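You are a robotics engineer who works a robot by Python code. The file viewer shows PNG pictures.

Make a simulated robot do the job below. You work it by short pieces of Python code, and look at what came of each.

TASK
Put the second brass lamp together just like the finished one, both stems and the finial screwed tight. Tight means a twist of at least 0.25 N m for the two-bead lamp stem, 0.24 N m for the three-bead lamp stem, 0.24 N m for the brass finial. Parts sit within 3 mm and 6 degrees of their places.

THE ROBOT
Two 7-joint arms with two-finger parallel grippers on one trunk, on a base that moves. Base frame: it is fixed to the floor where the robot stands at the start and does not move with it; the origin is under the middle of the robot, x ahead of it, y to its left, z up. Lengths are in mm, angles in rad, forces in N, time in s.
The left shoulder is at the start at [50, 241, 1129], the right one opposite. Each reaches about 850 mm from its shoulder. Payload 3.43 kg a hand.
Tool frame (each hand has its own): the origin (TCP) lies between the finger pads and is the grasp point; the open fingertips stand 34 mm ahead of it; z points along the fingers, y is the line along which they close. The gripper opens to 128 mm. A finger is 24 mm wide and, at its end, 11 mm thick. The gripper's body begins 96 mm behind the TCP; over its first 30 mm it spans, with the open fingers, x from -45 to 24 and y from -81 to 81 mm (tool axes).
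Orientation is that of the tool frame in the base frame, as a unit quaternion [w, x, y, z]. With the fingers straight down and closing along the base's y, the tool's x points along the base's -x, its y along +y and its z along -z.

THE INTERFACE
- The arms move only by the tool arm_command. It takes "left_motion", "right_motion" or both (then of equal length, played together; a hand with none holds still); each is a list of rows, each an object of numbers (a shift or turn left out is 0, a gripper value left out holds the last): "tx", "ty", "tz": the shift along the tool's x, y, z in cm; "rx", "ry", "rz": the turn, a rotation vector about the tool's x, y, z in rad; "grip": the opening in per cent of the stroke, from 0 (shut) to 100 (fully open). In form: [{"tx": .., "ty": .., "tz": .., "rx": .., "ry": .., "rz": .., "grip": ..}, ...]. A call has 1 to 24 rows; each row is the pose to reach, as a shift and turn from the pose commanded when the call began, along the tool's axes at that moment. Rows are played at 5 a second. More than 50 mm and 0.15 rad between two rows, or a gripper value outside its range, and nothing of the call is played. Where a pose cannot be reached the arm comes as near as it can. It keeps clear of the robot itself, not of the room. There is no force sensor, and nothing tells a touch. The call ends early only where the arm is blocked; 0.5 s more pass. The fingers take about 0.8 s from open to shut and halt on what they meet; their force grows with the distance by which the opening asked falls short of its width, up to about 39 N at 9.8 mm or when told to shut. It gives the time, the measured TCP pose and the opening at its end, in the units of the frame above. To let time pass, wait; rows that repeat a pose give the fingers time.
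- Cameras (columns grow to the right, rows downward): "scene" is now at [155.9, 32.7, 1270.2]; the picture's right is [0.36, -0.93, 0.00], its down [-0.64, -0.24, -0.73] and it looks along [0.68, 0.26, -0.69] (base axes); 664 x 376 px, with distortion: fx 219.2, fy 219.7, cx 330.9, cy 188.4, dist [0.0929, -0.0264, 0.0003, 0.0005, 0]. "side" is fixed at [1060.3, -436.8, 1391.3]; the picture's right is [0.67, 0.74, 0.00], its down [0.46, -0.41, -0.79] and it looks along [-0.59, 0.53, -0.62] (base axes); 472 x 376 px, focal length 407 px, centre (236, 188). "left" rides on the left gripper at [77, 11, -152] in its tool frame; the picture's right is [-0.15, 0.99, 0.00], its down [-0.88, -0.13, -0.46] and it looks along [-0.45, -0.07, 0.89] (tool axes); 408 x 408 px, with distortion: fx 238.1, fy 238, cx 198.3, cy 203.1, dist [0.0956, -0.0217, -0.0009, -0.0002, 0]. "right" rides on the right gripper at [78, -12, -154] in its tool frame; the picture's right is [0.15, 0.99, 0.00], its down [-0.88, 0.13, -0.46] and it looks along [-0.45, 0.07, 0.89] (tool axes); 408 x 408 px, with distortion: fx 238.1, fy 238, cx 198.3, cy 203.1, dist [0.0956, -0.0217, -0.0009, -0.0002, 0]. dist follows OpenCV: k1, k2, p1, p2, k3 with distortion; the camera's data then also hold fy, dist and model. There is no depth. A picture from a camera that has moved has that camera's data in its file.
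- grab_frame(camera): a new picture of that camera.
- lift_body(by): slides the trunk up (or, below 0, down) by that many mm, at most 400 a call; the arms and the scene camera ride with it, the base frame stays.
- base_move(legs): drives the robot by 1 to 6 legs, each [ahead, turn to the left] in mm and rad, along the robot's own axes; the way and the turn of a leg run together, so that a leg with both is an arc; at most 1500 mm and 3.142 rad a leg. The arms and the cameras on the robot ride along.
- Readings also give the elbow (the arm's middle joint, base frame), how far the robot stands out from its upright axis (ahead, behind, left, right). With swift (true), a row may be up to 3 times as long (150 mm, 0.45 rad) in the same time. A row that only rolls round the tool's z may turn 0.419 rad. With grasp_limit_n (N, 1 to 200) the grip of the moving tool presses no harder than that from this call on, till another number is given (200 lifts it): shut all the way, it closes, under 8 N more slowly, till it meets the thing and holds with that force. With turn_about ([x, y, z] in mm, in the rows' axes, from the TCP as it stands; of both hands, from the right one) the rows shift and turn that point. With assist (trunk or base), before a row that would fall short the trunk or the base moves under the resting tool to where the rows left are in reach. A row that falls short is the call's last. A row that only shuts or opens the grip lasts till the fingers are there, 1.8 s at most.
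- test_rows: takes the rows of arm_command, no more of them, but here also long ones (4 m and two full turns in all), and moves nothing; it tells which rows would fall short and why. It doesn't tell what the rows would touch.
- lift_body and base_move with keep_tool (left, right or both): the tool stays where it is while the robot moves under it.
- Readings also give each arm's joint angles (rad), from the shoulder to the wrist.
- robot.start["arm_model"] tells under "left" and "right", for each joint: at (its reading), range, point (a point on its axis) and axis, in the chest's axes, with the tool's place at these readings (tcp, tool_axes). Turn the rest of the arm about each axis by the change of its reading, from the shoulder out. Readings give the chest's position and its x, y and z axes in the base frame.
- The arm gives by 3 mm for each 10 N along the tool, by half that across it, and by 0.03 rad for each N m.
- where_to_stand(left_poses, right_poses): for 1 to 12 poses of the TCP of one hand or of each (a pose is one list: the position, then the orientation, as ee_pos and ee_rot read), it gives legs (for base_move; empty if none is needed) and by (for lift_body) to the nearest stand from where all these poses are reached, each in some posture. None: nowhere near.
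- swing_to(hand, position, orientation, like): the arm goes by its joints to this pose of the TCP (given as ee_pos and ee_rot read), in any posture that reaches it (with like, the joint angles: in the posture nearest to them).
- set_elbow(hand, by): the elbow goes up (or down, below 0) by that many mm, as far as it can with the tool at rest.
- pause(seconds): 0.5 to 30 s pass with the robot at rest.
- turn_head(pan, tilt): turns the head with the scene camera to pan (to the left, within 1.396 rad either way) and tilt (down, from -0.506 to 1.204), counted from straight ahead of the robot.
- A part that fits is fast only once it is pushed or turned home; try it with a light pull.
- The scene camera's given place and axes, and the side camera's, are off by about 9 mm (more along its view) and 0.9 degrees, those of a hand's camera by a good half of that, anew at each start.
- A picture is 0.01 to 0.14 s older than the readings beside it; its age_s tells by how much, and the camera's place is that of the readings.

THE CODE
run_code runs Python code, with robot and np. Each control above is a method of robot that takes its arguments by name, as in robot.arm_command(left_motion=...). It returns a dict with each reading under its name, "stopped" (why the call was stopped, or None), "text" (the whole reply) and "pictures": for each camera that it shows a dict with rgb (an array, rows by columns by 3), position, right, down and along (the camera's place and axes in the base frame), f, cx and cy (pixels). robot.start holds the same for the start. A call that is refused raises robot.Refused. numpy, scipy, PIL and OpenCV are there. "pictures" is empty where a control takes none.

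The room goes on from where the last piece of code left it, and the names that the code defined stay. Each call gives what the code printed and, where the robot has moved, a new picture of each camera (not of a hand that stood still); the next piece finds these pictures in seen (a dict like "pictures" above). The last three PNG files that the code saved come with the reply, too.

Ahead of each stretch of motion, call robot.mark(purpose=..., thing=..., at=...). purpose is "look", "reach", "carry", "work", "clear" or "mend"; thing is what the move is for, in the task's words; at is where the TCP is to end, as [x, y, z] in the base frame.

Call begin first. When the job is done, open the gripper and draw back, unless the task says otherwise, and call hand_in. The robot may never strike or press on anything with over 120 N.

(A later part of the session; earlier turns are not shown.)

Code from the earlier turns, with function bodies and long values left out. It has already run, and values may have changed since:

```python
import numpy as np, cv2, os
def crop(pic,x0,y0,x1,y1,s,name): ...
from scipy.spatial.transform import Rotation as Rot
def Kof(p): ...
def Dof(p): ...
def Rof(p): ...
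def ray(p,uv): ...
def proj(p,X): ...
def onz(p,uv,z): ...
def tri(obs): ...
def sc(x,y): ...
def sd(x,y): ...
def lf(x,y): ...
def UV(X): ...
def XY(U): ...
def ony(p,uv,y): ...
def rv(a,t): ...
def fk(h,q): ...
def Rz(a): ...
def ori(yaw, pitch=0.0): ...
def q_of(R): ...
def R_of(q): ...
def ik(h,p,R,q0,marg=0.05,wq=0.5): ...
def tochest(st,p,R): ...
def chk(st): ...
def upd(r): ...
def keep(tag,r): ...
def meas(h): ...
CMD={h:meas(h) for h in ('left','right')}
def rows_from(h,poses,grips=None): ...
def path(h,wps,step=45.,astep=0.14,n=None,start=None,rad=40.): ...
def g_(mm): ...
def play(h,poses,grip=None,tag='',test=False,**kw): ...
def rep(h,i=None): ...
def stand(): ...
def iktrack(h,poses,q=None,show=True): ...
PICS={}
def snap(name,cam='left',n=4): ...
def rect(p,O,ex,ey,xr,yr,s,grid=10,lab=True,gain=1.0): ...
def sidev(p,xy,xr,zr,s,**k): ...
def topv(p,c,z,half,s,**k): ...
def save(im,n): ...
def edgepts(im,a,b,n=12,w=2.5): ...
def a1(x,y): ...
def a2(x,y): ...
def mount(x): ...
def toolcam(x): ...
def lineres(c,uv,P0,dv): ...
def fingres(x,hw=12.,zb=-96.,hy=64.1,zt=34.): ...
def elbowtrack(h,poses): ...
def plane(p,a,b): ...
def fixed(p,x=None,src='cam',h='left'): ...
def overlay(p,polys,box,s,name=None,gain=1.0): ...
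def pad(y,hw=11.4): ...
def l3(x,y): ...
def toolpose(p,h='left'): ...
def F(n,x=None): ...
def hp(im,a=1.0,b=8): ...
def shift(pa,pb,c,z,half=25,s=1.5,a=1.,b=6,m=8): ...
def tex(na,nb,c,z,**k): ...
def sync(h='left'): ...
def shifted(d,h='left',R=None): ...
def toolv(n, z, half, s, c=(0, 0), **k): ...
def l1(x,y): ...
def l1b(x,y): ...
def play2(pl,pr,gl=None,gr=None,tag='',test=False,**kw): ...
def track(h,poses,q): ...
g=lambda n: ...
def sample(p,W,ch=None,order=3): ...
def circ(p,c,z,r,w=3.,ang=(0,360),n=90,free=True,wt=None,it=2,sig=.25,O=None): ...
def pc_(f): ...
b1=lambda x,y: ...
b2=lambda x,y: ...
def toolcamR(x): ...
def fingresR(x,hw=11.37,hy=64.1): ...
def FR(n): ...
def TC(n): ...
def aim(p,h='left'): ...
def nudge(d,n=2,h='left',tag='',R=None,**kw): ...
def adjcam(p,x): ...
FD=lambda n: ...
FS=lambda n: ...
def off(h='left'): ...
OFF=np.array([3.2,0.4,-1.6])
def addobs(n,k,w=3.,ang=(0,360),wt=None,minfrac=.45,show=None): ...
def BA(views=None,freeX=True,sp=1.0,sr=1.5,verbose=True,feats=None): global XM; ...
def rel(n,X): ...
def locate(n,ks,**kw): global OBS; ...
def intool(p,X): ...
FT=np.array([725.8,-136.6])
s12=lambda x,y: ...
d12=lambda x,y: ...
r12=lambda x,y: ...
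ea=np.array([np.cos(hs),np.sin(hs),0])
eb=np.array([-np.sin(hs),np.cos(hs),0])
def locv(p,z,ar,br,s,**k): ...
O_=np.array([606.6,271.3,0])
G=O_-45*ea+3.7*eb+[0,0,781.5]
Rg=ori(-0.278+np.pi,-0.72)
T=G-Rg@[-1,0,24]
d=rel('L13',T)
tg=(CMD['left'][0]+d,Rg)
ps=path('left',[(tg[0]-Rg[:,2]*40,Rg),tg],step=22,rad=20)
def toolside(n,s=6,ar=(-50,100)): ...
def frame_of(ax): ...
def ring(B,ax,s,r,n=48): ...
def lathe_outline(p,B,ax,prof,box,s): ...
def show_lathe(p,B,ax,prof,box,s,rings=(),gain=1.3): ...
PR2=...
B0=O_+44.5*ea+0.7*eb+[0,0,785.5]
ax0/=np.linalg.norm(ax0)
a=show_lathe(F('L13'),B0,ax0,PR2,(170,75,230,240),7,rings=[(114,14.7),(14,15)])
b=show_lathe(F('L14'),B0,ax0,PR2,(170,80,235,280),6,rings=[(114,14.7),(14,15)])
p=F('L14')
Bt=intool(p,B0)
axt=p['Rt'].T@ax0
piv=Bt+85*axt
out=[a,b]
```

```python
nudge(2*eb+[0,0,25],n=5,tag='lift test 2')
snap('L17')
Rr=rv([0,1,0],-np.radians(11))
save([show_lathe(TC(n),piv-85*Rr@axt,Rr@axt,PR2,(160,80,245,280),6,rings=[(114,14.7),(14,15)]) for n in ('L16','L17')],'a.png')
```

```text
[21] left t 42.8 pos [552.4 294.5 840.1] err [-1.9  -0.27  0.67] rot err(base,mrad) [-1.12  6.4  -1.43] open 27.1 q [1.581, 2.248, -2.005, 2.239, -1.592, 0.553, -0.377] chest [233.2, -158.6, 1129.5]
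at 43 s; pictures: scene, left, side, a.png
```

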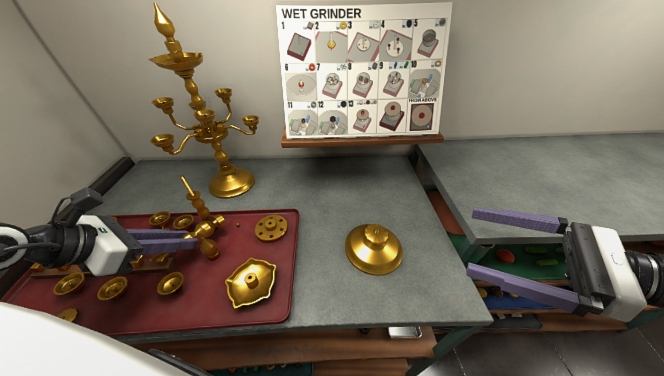

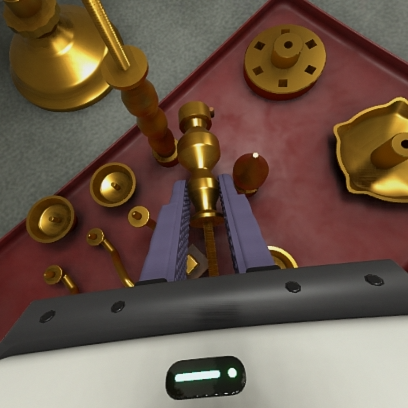

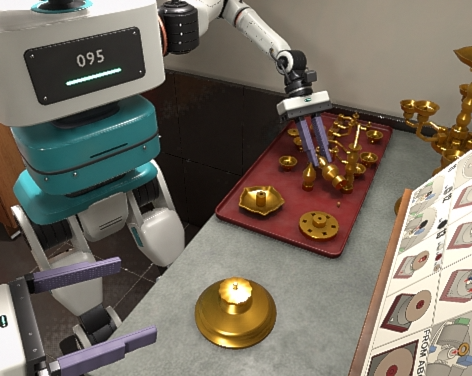

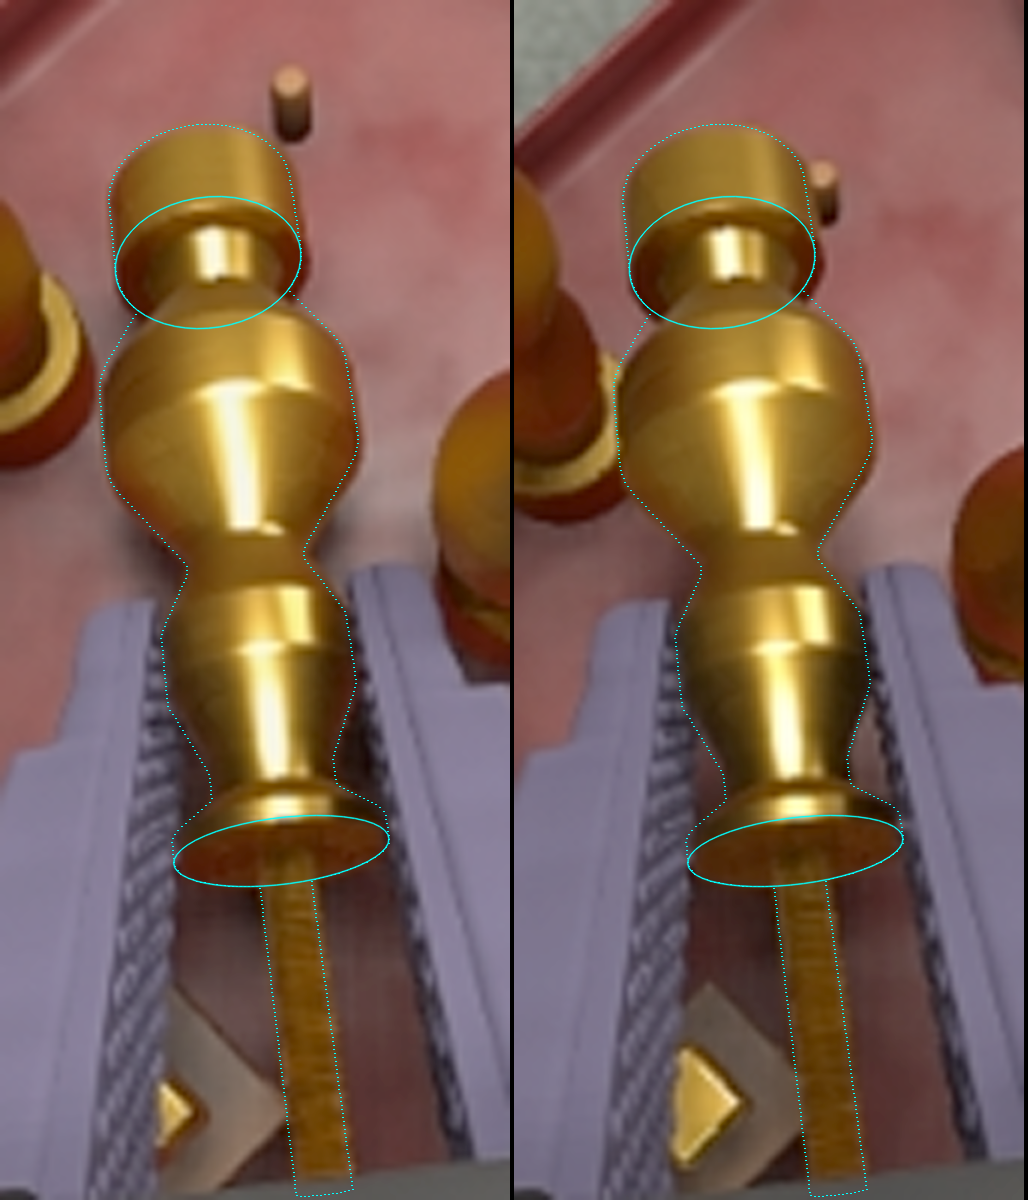

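```python
axT=Rr@axt; BT=piv-85*axT; tl=np.arctan2(-axT[0],-axT[2]); print(axT,BT,tl)
def stem_pose(psi,zb,xy=None):
    R=ori(psi,tl); xy=FT if xy is None else xy
    return (np.array([*xy,zb])-R@BT,R)
for psi0 in (0.3,):
    e=stem_pose(psi0,855); c0=CMD['left'][0]
    ps=path('left',[(c0+[5,0,80],ori(2.86,-0.5)),([600,180,970],ori(2.1,-0.1)),([665,0,985],ori(1.2,0.3)),(e[0]+OFF,e[1])],astep=0.148)
    q=elbowtrack('left',ps); r=play('left',ps,test=True)
    for psi in np.arange(psi0,-1.6,-0.2):
        q,er=ik('left',*tochest(stand(),*stem_pose(psi,830)),q); print(round(psi,1),np.round(q,2),round(er,1))
```

```text
[-0.65  0.   -0.76] [57.48 -0.75 92.25] 0.7049016257869736
[556. 295. 866.] [ 1.56  2.22 -1.86  2.27 -1.6   0.71 -0.26] 0.0 elbow uv [ 245.  274. 1126.]
[559. 294. 910.] [ 1.55  2.15 -1.61  2.28 -1.53  1.   -0.14] 0.0 elbow uv [ 267.  277. 1133.]
[565. 278. 927.] [ 1.54  2.05 -1.51  2.27 -1.49  1.15 -0.15] 0.0 elbow uv [ 298.  279. 1134.]
[572. 258. 935.] [ 1.54  1.95 -1.45  2.26 -1.47  1.26 -0.18] 0.0 elbow uv [ 330.  278. 1134.]
[579. 239. 944.] [ 1.55  1.83 -1.41  2.24 -1.45  1.38 -0.21] 0.0 elbow uv [ 366.  272. 1134.]
[586. 219. 953.] [ 1.57  1.71 -1.37  2.22 -1.43  1.49 -0.23] 0.0 elbow uv [ 403.  262. 1134.]
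[593. 199. 961.] [ 1.59  1.58 -1.35  2.18 -1.41  1.6  -0.26] 0.0 elbow uv [ 440.  246. 1134.]
[600. 179. 969.] [ 1.61  1.44 -1.34  2.14 -1.39  1.69 -0.29] 0.0 elbow uv [ 476.  225. 1136.]
[610. 153. 972.] [ 1.62  1.31 -1.35  2.14 -1.42  1.74 -0.3 ] 0.0 elbow uv [ 508.  200. 1139.]
[620. 126. 975.] [ 1.64  1.18 -1.37  2.12 -1.45  1.79 -0.32] 0.0 elbow uv [ 537.  170. 1143.]
[629.  99. 977.] [ 1.66  1.04 -1.39  2.09 -1.47  1.83 -0.35] 0.0 elbow uv [ 561.  137. 1148.]
[639.  72. 979.] [ 1.67  0.91 -1.41  2.06 -1.5   1.87 -0.4 ] 0.0 elbow uv [ 581.  101. 1154.]
[649.  45. 981.] [ 1.69  0.78 -1.43  2.01 -1.52  1.9  -0.46] 0.0 elbow uv [ 595.   64. 1160.]
[658.  18. 983.] [ 1.71  0.66 -1.46  1.95 -1.55  1.93 -0.54] 0.0 elbow uv [ 604.   26. 1166.]
[667.  -6. 984.] [ 1.72  0.55 -1.49  1.91 -1.59  1.94 -0.62] 0.0 elbow uv [ 607.   -6. 1171.]
[674. -27. 980.] [ 1.73  0.48 -1.51  1.91 -1.66  1.92 -0.69] 0.0 elbow uv [ 608.  -27. 1174.]
[682. -48. 977.] [ 1.73  0.42 -1.55  1.92 -1.73  1.9  -0.76] 0.0 elbow uv [ 607.  -47. 1177.]
[689. -69. 973.] [ 1.74  0.36 -1.58  1.92 -1.8   1.88 -0.84] 0.0 elbow uv [ 606.  -66. 1179.]
[696. -90. 970.] [ 1.75  0.3  -1.62  1.92 -1.88  1.84 -0.92] 0.0 elbow uv [ 603.  -82. 1182.]
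[ 703. -111.  966.] [ 1.75  0.25 -1.66  1.92 -1.95  1.8  -1.  ] 0.0 elbow uv [ 600.  -97. 1184.]
[ 711. -132.  962.] [ 1.76  0.21 -1.7   1.92 -2.02  1.75 -1.08] 0.0 elbow uv [ 596. -110. 1185.]
[ 714. -140.  961.] [ 1.76  0.19 -1.71  1.92 -2.05  1.73 -1.11] 0.0 elbow uv [ 595. -115. 1186.]
22 every row is in reach
0.3 [ 1.73  0.18 -1.75  1.92 -2.1   1.72 -1.07] 0.0
0.1 [ 1.74  0.29 -1.77  2.04 -2.16  1.59 -1.22] 0.0
-0.1 [ 1.76  0.4  -1.79  2.12 -2.21  1.45 -1.39] 0.0
-0.3 [ 1.76  0.52 -1.81  2.17 -2.23  1.27 -1.59] 0.0
-0.5 [ 1.77  0.63 -1.83  2.18 -2.21  1.09 -1.84] 0.0
-0.7 [ 1.79  0.72 -1.85  2.15 -2.1   0.9  -2.14] 0.0
-0.9 [ 1.79  0.78 -1.86  2.09 -1.9   0.75 -2.52] 0.0
-1.1 [ 1.9   0.77 -2.    2.   -1.57  0.59 -2.95] 2.1
-1.3 [ 2.13  0.64 -2.32  2.04 -1.57  0.32 -2.95] 33.7
-1.5 [ 2.23  0.53 -2.52  2.05 -1.67  0.09 -2.95] 60.8
at 43 s; pictures: scene, side
```

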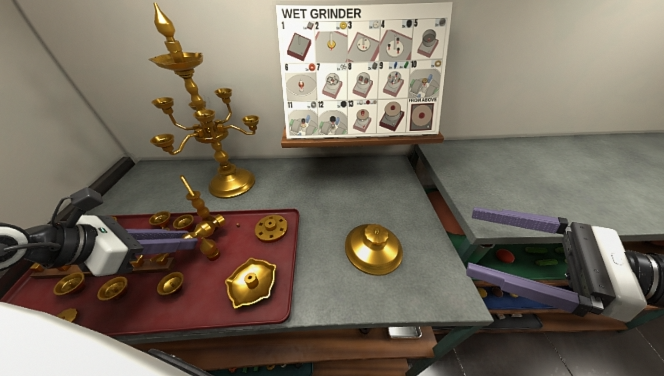

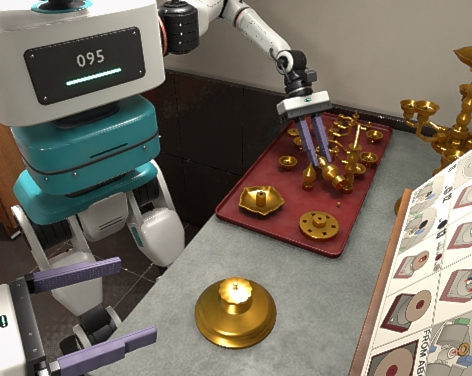

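```python
psi0=0.42; e=stem_pose(psi0,854)
ps=path('left',[(c0+[5,0,80],ori(2.86,-0.5)),([600,180,970],ori(2.1,-0.1)),([665,0,985],ori(1.2,0.3)),(e[0]+[2,0,0],e[1])],astep=0.135)
r=play('left',ps,test=True)
assert 'every row' in r['text']
robot.mark(purpose='carry',thing='two-bead lamp stem',at=list(stem_pose(psi0,832)[0]))
play('left',ps,tag='stem2 over foot')
snap('L18'); snap('R18','right'); snap('S18','scene'); snap('D18','side')
save([sidev(FR('R18'),FT,(-35,35),(800,1020),5,gain=1.4,grid=10),sidev(FS('S18'),FT,(-35,35),(800,1020),5,gain=1.4,grid=10),sidev(FD('D18'),FT,(-35,35),(800,1020),5,gain=1.4,grid=10),sidev(F('L18'),FT,(-35,35),(800,1020),5,gain=1.4,grid=10)],'a.png')
save(show_lathe(TC('L18'),BT,axT,PR2,(150,50,245,280),5,rings=[(114,14.7),(14,15)]),'b.png')
```

```text
23 every row is in reach
[22] left t 47.9 pos [ 710.7 -145.   963.5] err [-2.19 -2.56  2.  ] rot err(base,mrad) [-6.7  -2.1  -3.95] open 27.1 q [1.913, 0.101, -1.847, 1.85, -1.89, 1.648, -0.958] chest [233.1, -160.0, 1132.0]
at 48 s; pictures: scene, left, side, a.png, b.png
```

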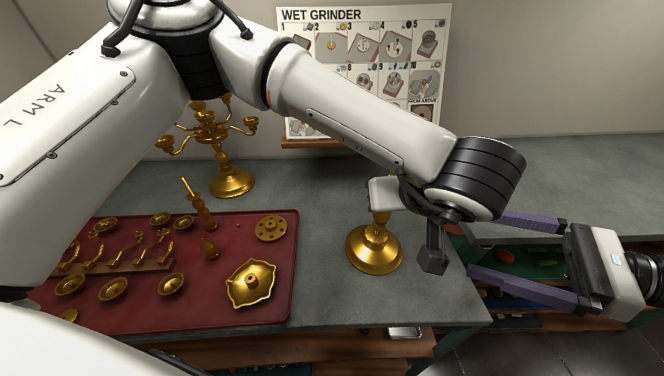

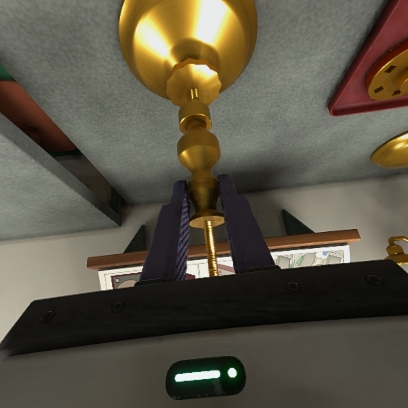

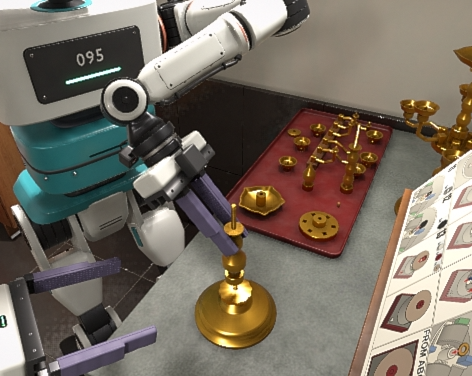

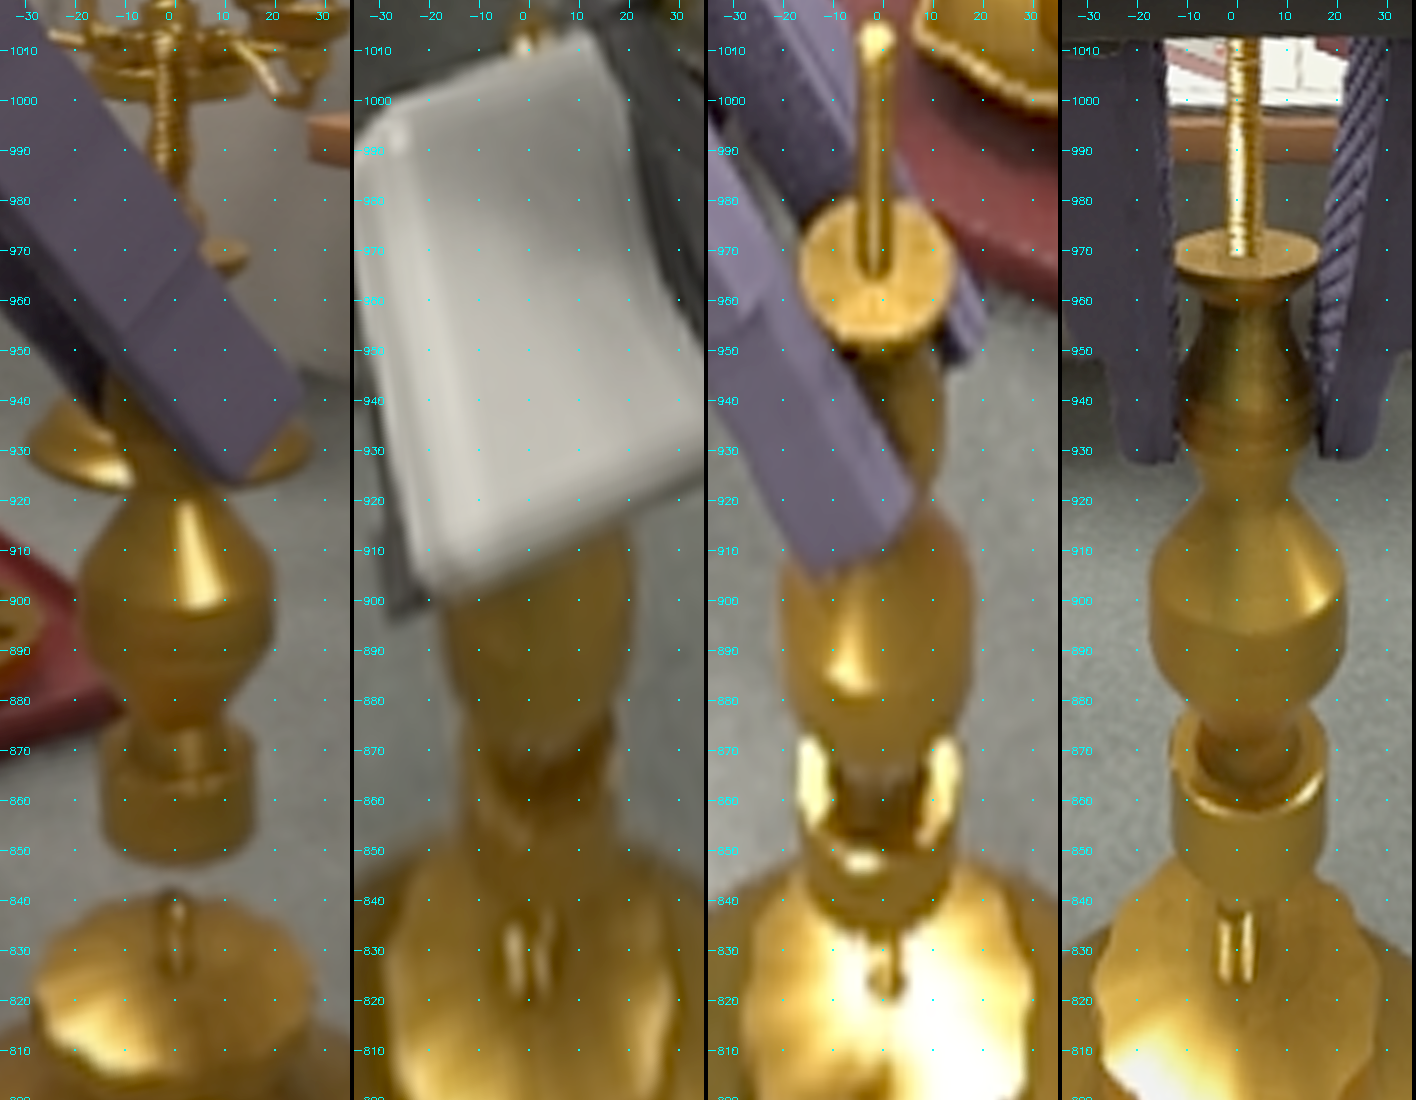

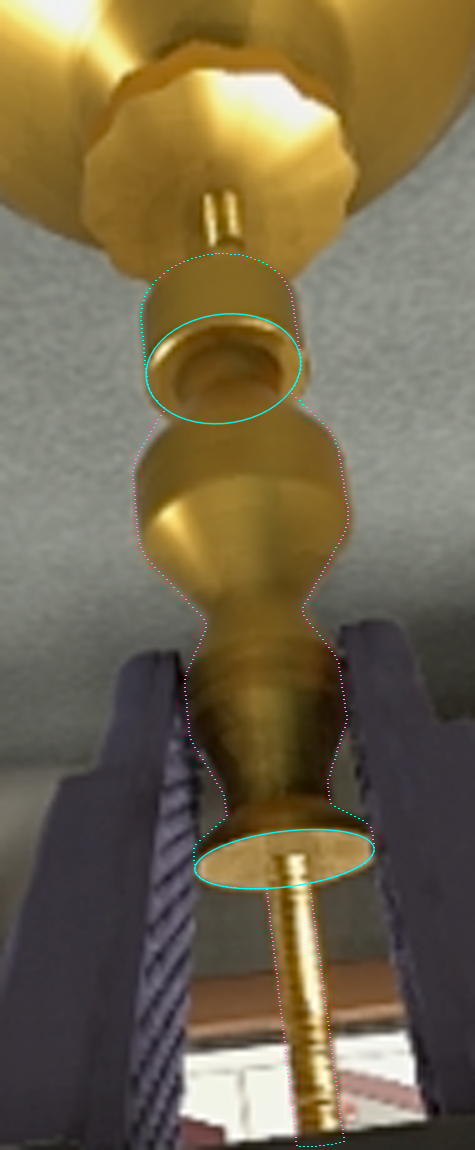

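```python
def lat(p,xy):
    d=np.array(xy[:2])-p['position'][:2]; d/=np.linalg.norm(d); return np.array([d[1],-d[0]])
def edges(p,xy,z0,z1,c,r,w=2.5,sides=(-1,1)):
    """left and right silhouette edges in the upright plane through xy"""
    e=lat(p,xy); out=[]
    for sg in sides:
        ts=c+sg*r+np.linspace(-w,w,51); zs=np.linspace(z0,z1,9)
        W=np.zeros((9,51,3)); W[...,:2]=np.array(xy[:2])+ts[None,:,None]*e; W[...,2]=zs[:,None]
        V,_=sample(p,W); g=np.linalg.norm(np.gradient(V.mean(0),axis=0),axis=1); g=np.clip(g-.6*g.max(),0,None); out.append(g@ts/g.sum())
    return np.array(out)
def cen(*a,**k):
    e=edges(*a,**k); return round(float(e.mean()),2),round(float(np.ptp(e)/2),2)
pR,pL=FR('R18'),F('L18')
mR=dict(base=cen(pR,FT,857,867,.7,15.3),bead=cen(pR,FT,895,902,.5,19.3),disc=cen(pR,FT,819,823,0,28),top=cen(pR,FT,985,992,-1,3.5))
mL=dict(base=cen(pL,FT,857,867,2.6,15.3),bead=cen(pL,FT,895,902,2.3,19.3),disc=cen(pL,FT,819,824,0,28.3),top=cen(pL,FT,990,1005,1.5,3.5))
print(mR);print(mL)
M=np.array([lat(pR,FT),lat(pL,FT)])
dB=np.linalg.solve(M,[mR['base'][0]-0.1,mL['base'][0]+0.15]); tilt=np.linalg.solve(M,[(mR['top'][0]-mR['base'][0])/126,(mL['top'][0]-mL['base'][0])/135])
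print('base off',dB,'tilt',tilt*1000)
Bw=CMD['left'][0]+CMD['left'][1]@BT
Rc_=Rot.from_rotvec([tilt[1],-tilt[0],0]).as_matrix()@CMD['left'][1]
tg=(Bw+[-dB[0],-dB[1],-13]-Rc_@BT,Rc_)
play('left',path('left',[tg],n=3),tag='stem2 align')
snap('L19'); snap('R19','right')
pR,pL=FR('R19'),F('L19')
print(dict(base=cen(pR,FT,846,854,0,15.3),bead=cen(pR,FT,882,889,0,19.3),disc=cen(pR,FT,819,823,0,28),top=cen(pR,FT,975,982,0,3.5)))
print(dict(base=cen(pL,FT,850,856,0,15.3),bead=cen(pL,FT,882,889,0,19.3),disc=cen(pL,FT,819,824,0,28.3),top=cen(pL,FT,977,992,0,3.5)))
save([sidev(pR,FT,(-35,35),(800,910),9,gain=1.4,grid=5),sidev(pL,FT,(-35,35),(800,910),9,gain=1.4,grid=5)],'a.png')
```

```text
{'base': (0.57, 15.71), 'bead': (0.4, 19.74), 'disc': (0.72, 27.89), 'top': (-0.03, 3.19)}
{'base': (2.44, 15.73), 'bead': (2.25, 19.86), 'disc': (0.01, 28.53), 'top': (1.91, 2.83)}
base off [-0.08 -2.82] tilt [-4.36  2.48]
[23] left t 48.9 pos [ 711.9 -140.9  950.5] err [-1.54 -1.02  1.95] rot err(base,mrad) [-2.09 -0.41 -3.18] open 27.1 q [1.892, 0.099, -1.869, 1.854, -1.909, 1.637, -0.948] chest [233.1, -160.0, 1132.0]
{'base': (-0.37, 15.49), 'bead': (-0.38, 19.39), 'disc': (0.84, 27.96), 'top': (-0.38, 3.19)}
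{'base': (-1.84, 15.57), 'bead': (-1.75, 19.61), 'disc': (-0.71, 28.45), 'top': (-0.64, 2.43)}
at 49 s; pictures: scene, left, side, a.png
```

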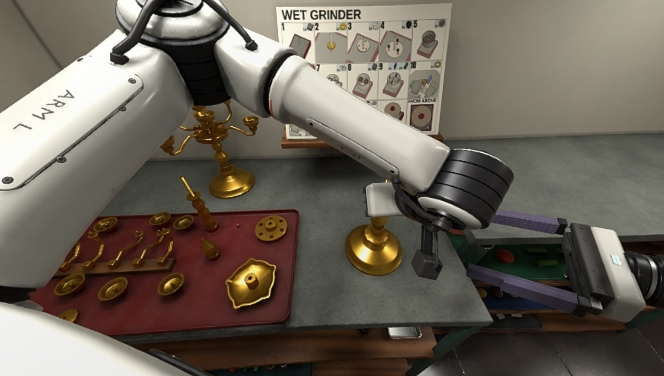

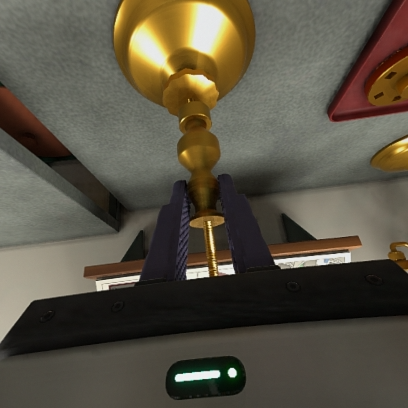

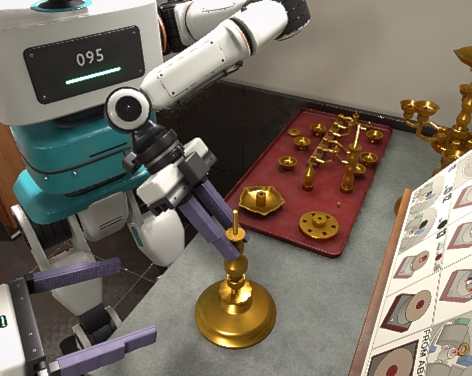

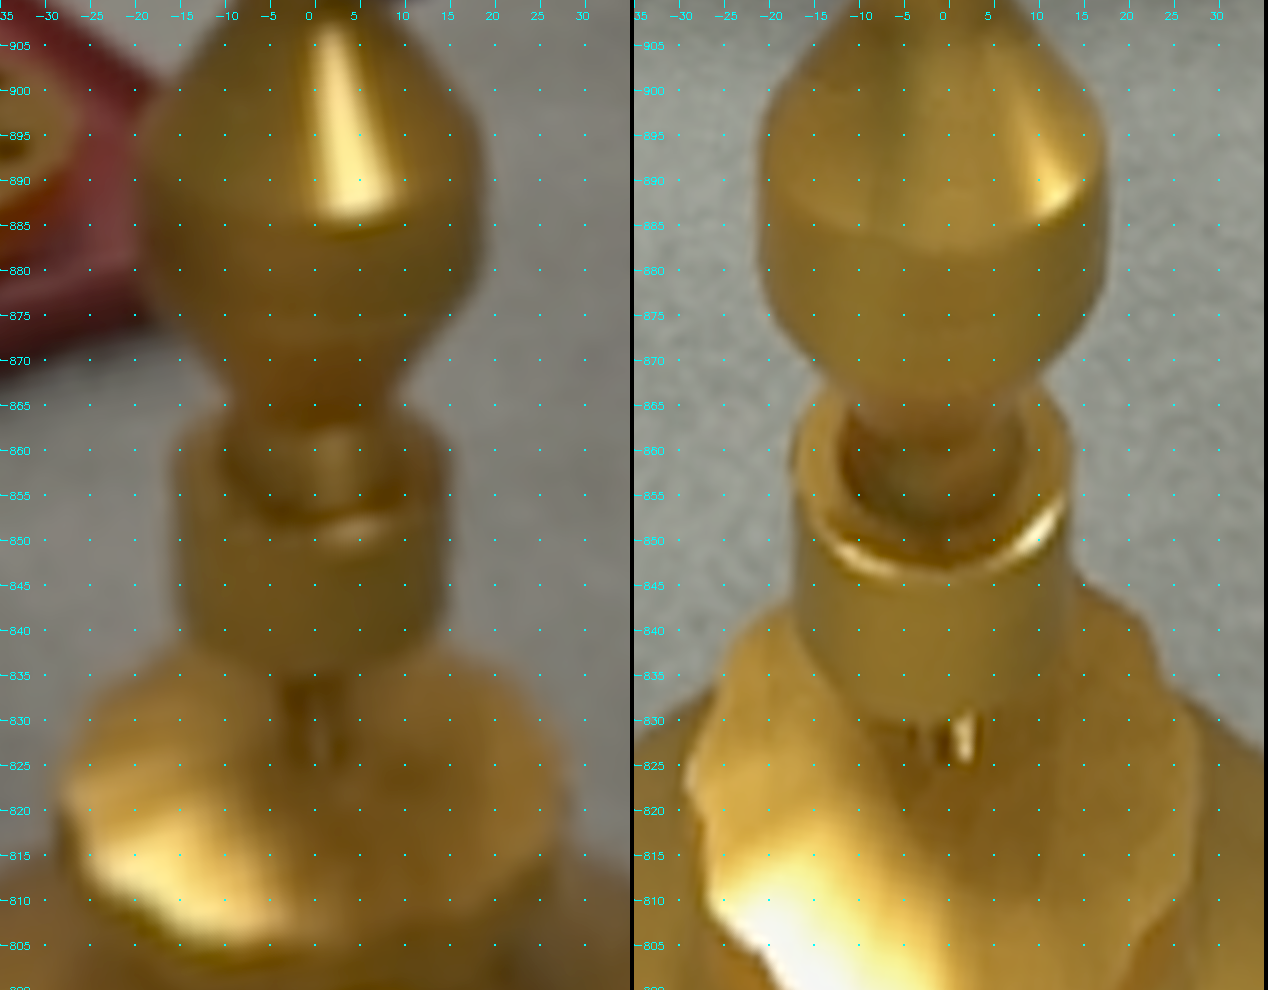

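```python
c0=CMD['left']
ps=[(c0[0]+d,c0[1]) for d in ([.35,-.9,-2],[.35,-.9,-5],[.35,-.9,-8],[.35,-.9,-11],[.35,-.9,-12.5])]
play('left',ps,tag='stem2 on stud')
snap('L20'); snap('R20','right')
pR,pL=FR('R20'),F('L20')
save([sidev(pR,FT,(-35,35),(800,910),8,gain=1.4,grid=5),sidev(pL,FT,(-35,35),(800,910),8,gain=1.4,grid=5),show_lathe(TC('L20'),BT,axT,PR2,(160,70,245,280),4,rings=[(114,14.7),(14,15)])],'a.png')
```

```text
[24] left t 50.0 pos [ 710.9 -142.1  950.1] err [-2.89 -1.32 14.05] rot err(base,mrad) [  4.49 -25.57  -0.49] open 27.1 q [1.885, 0.086, -1.883, 1.852, -1.934, 1.644, -0.927] chest [231.8, -159.2, 1132.1]
at 50 s; pictures: scene, side, a.png
```

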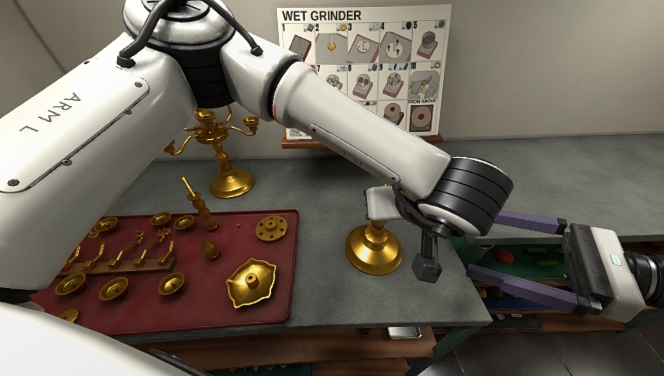

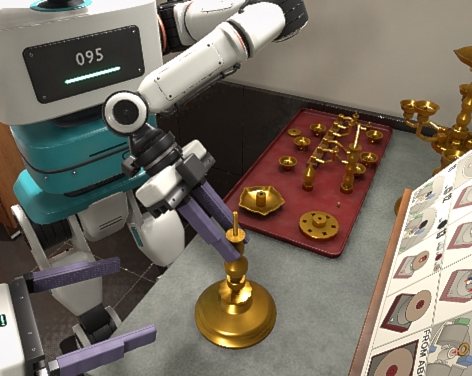

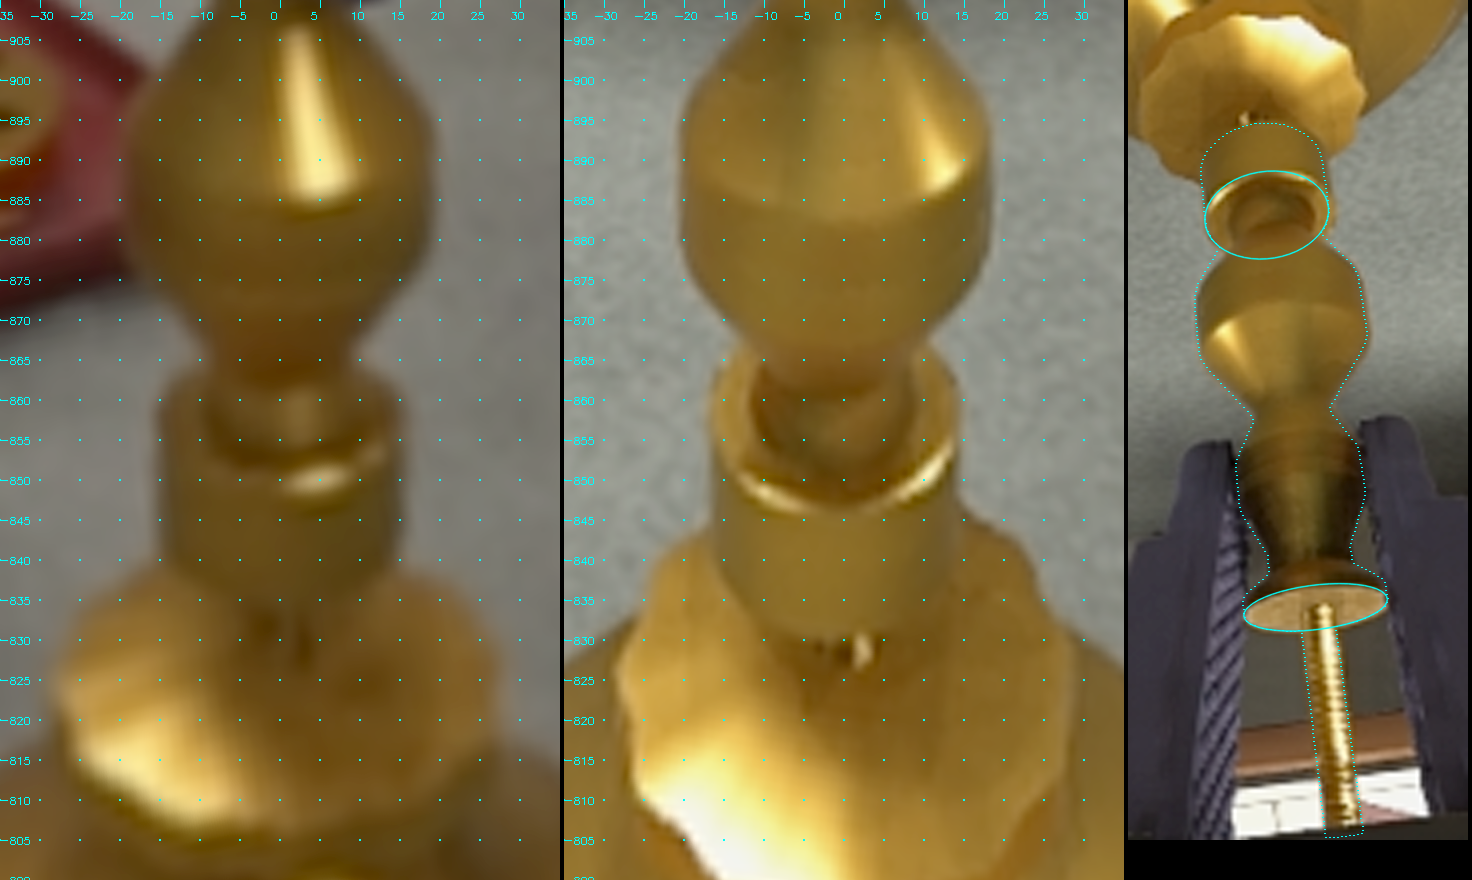

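```python
nudge([0,0,8],n=2,tag='ease')
snap('L21'); snap('R21','right')
def both(nl,nr):
    pR,pL=FR(nr),F(nl)
    print('R',dict(base=cen(pR,FT,846,854,0,15.3),bead=cen(pR,FT,882,889,0,19.3),disc=cen(pR,FT,820,824,0,28),top=cen(pR,FT,975,982,0,3.5),foot=cen(pR,FT,748,756,0,76,w=4)))
    print('L',dict(base=cen(pL,FT,850,856,0,15.3),bead=cen(pL,FT,882,889,0,19.3),disc=cen(pL,FT,820,825,0,28.3),top=cen(pL,FT,977,992,0,3.5),skirt=cen(pL,FT,765,772,0,72,w=6)))
    return pR,pL
for a,b in (('L18','R18'),('L19','R19'),('L20','R20'),('L21','R21')): pR,pL=both(a,b)
save([sidev(FR('R18'),FT,(-32,32),(795,875),8,gain=1.4,grid=5),sidev(pR,FT,(-32,32),(795,875),8,gain=1.4,grid=5)],'a.png')
save([sidev(F('L18'),FT,(-32,32),(785,875),8,gain=1.4,grid=5),sidev(pL,FT,(-32,32),(785,875),8,gain=1.4,grid=5)],'b.png')
crop(PICS['D12'],322,178,350,203,30,'c.png')
```

```text
[25] left t 50.7 pos [ 712.1 -141.1  948.2] err [-1.69 -0.32  4.15] rot err(base,mrad) [ -3.27 -16.21  -2.55] open 27.1 q [1.888, 0.098, -1.878, 1.857, -1.927, 1.637, -0.932] chest [234.0, -159.7, 1132.9]
R {'base': (0.42, 14.39), 'bead': (0.16, 17.42), 'disc': (0.58, 27.91), 'top': (0.89, 2.1), 'foot': (-0.67, 76.04)}
L {'base': (2.21, 15.34), 'bead': (1.57, 18.48), 'disc': (0.01, 28.61), 'top': (0.03, 1.28), 'skirt': (-0.3, 73.72)}
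R {'base': (-0.37, 15.49), 'bead': (-0.38, 19.39), 'disc': (0.65, 27.95), 'top': (-0.38, 3.19), 'foot': (-0.52, 76.0)}
L {'base': (-1.84, 15.57), 'bead': (-1.75, 19.61), 'disc': (-0.65, 28.5), 'top': (-0.64, 2.43), 'skirt': (-1.04, 73.5)}
R {'base': (0.06, 15.61), 'bead': (-0.03, 19.44), 'disc': (0.22, 26.74), 'top': (1.58, 3.0), 'foot': (-0.62, 76.14)}
L {'base': (-1.11, 15.66), 'bead': (-1.01, 19.66), 'disc': (0.21, 28.38), 'top': (0.1, 2.35), 'skirt': (-0.54, 74.14)}
R {'base': (0.26, 15.62), 'bead': (0.48, 19.36), 'disc': (0.62, 27.82), 'top': (1.1, 3.11), 'foot': (-0.19, 75.87)}
L {'base': (-1.35, 15.8), 'bead': (-1.42, 19.48), 'disc': (-0.11, 28.55), 'top': (-0.21, 2.22), 'skirt': (-0.38, 73.24)}
at 51 s; pictures: scene, side, a.png, b.png, c.png
```

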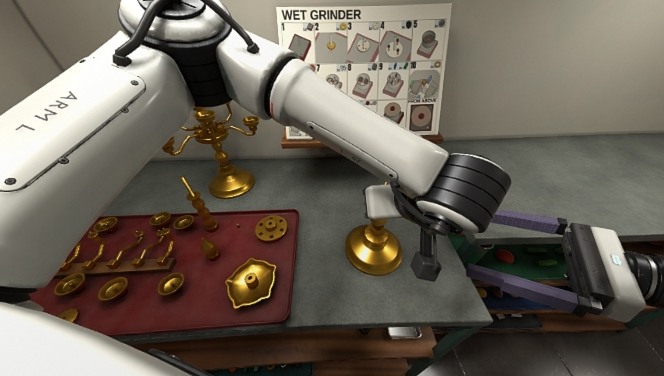

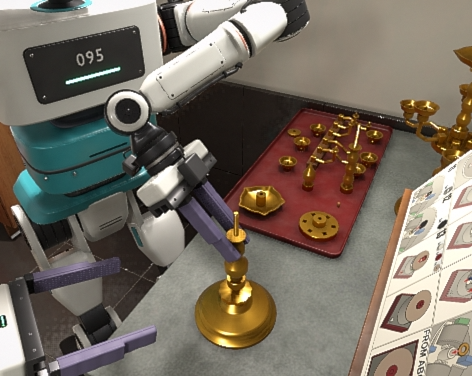

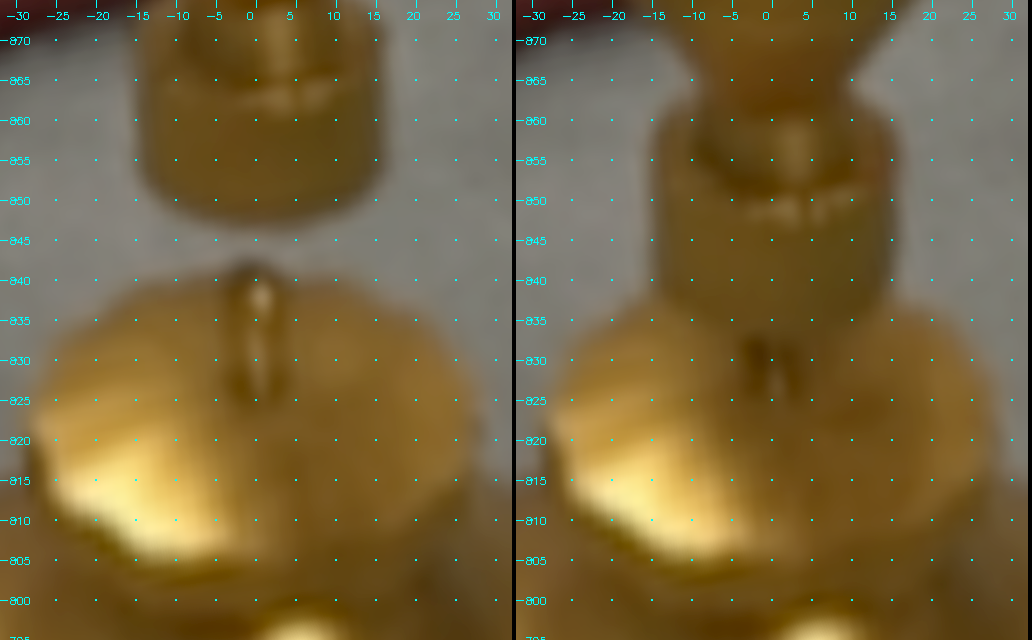

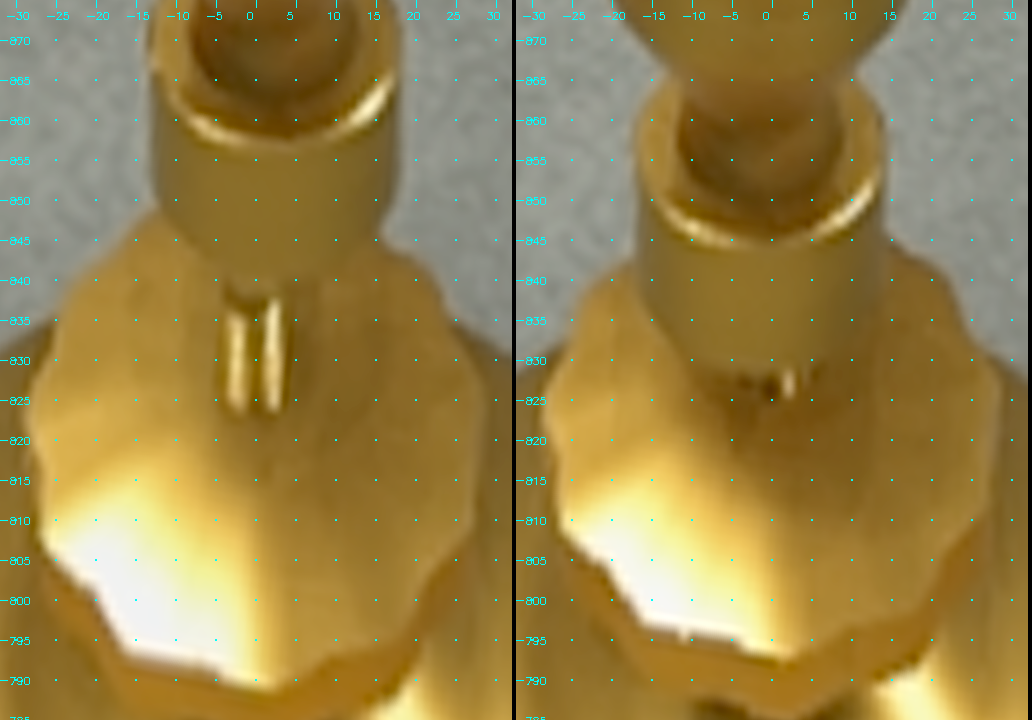

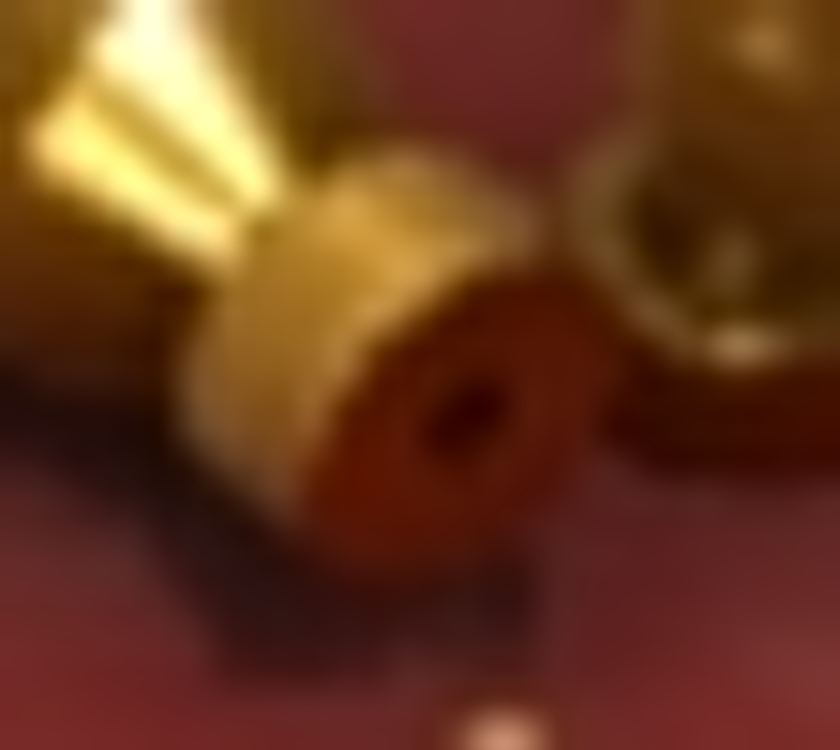

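```python
nudge([0,0,4],n=2,tag='unload')
snap('L22',n=6); snap('R22','right',n=6)
pR,pL=both('L22','R22')
save([sidev(pR,FT,(-32,32),(795,875),8,gain=1.4,grid=5),sidev(pL,FT,(-32,32),(795,875),8,gain=1.4,grid=5),show_lathe(TC('L22'),BT,axT,PR2,(160,70,245,280),4,rings=[(114,14.7),(14,15)])],'a.png')
```

```text
[26] left t 51.4 pos [ 711.9 -141.3  947.9] err [-1.89 -0.52 -0.15] rot err(base,mrad) [-9.29 -8.4  -8.43] open 27.1 q [1.888, 0.103, -1.874, 1.862, -1.922, 1.632, -0.935] chest [234.5, -159.8, 1133.0]
R {'base': (-1.1, 15.5), 'bead': (-0.71, 19.38), 'disc': (0.97, 27.87), 'top': (-0.17, 3.59), 'foot': (-0.27, 76.01)}
L {'base': (-0.92, 15.95), 'bead': (-1.1, 19.53), 'disc': (-0.37, 27.99), 'top': (-0.01, 2.28), 'skirt': (0.01, 73.35)}
at 51 s; pictures: scene, side, a.png
```

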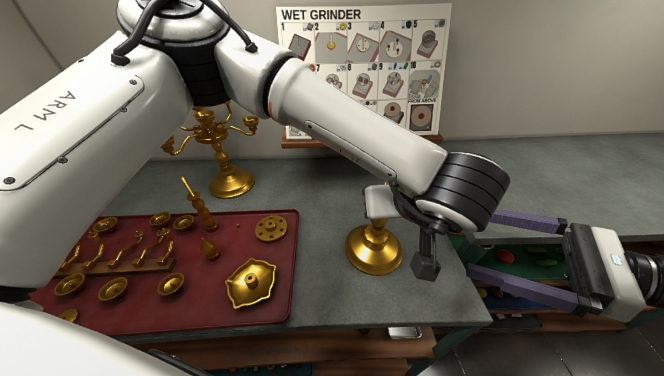

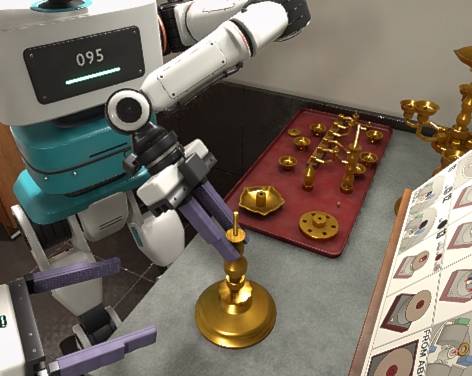

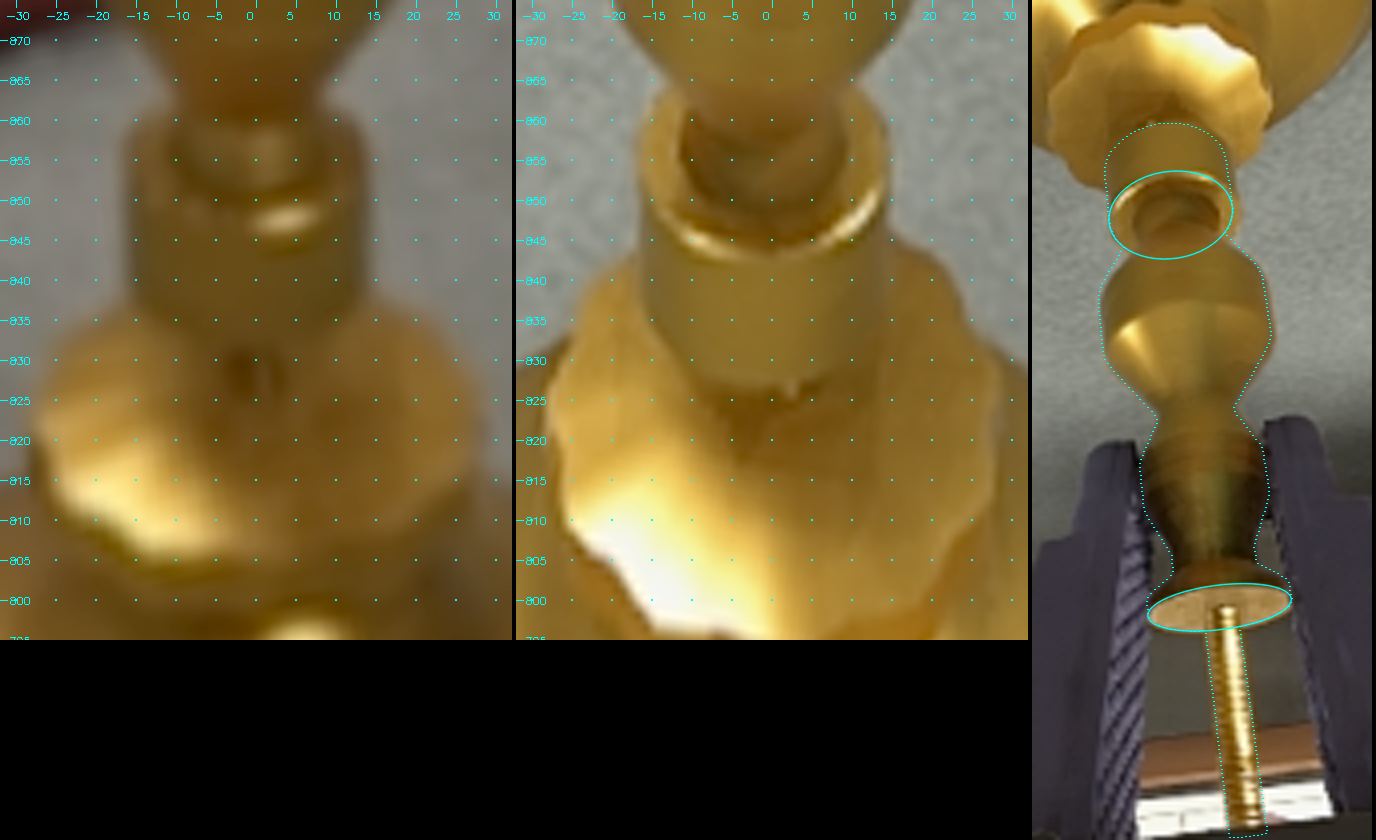

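```python
def regR(n,ref='R18',zr=(715,800),xr=(-85,85),xy=None):
    """shift (lateral, z) of the foot in picture n against the reference picture"""
    xy=FT if xy is None else xy
    A=sidev(FR(ref),xy,xr,zr,2,grid=0).astype(np.float32)[...,2]; B=sidev(FR(n),xy,xr,zr,2,grid=0).astype(np.float32)[...,2]
    W=np.eye(2,3,dtype=np.float32); cc,W=cv2.findTransformECC(A,B,W,cv2.MOTION_TRANSLATION,(3,100,1e-5),None,3); return np.array([W[0,2],-W[1,2]])/2
def trackR(n,ref,xr,zr,guess=0.,xy=None):
    xy=FT if xy is None else xy
    A=sidev(FR(ref),xy,xr,zr,3,grid=0).astype(np.float32)[...,2]; B=sidev(FR(n),xy,xr,(zr[0]+guess,zr[1]+guess),3,grid=0).astype(np.float32)[...,2]
    W=np.eye(2,3,dtype=np.float32); cc,W=cv2.findTransformECC(A,B,W,cv2.MOTION_TRANSLATION,(3,100,1e-5),None,3); return np.array([W[0,2]/3,-W[1,2]/3+guess])
c0=CMD['left']
ps=[(c0[0]+d,c0[1]) for d in ([1.1,-.9,0],[1.1,-.9,-2],[1.1,-.9,-4])]
play('left',ps,tag='centre push')
snap('L23',n=6); snap('R23','right',n=6)
pR,pL=both('L23','R23')
for n in ('R19','R20','R21','R22','R23'):
    a=regR(n); b=trackR(n,'R19',(-8,26),(855,905),-2); print(n,'foot',a,'stem',b,'rel',b-a)
save([sidev(pR,FT,(-32,32),(795,875),8,gain=1.4,grid=5),sidev(pL,FT,(-32,32),(795,875),8,gain=1.4,grid=5)],'a.png')
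```

```text
[27] left t 52.2 pos [ 711.4 -141.9  943. ] err [-3.49 -0.22 -1.05] rot err(base,mrad) [-2.09 -0.41 -3.18] open 27.1 q [1.88, 0.094, -1.88, 1.847, -1.922, 1.63, -0.942] chest [234.3, -159.6, 1133.1]
R {'base': (-0.71, 15.44), 'bead': (0.02, 19.07), 'disc': (0.74, 27.93), 'top': (0.43, 4.51), 'foot': (-0.31, 75.89)}
L {'base': (-1.15, 15.27), 'bead': (-1.26, 19.53), 'disc': (-0.65, 28.68), 'top': (0.4, 2.46), 'skirt': (-1.04, 72.95)}
R19 foot [0.08 0.05] stem [0. 0.] rel [-0.08 -0.04]
R20 foot [0.21 1.77] stem [ 0.42 -0.61] rel [ 0.21 -2.39]
R21 foot [0.41 0.25] stem [ 0.86 -1.99] rel [ 0.45 -2.24]
R22 foot [0.44 0.25] stem [-0.31 -2.71] rel [-0.74 -2.96]
R23 foot [0.27 0.03] stem [ 0.3 -7.3] rel [ 0.03 -7.32]
at 52 s; pictures: scene, left, side, a.png
```

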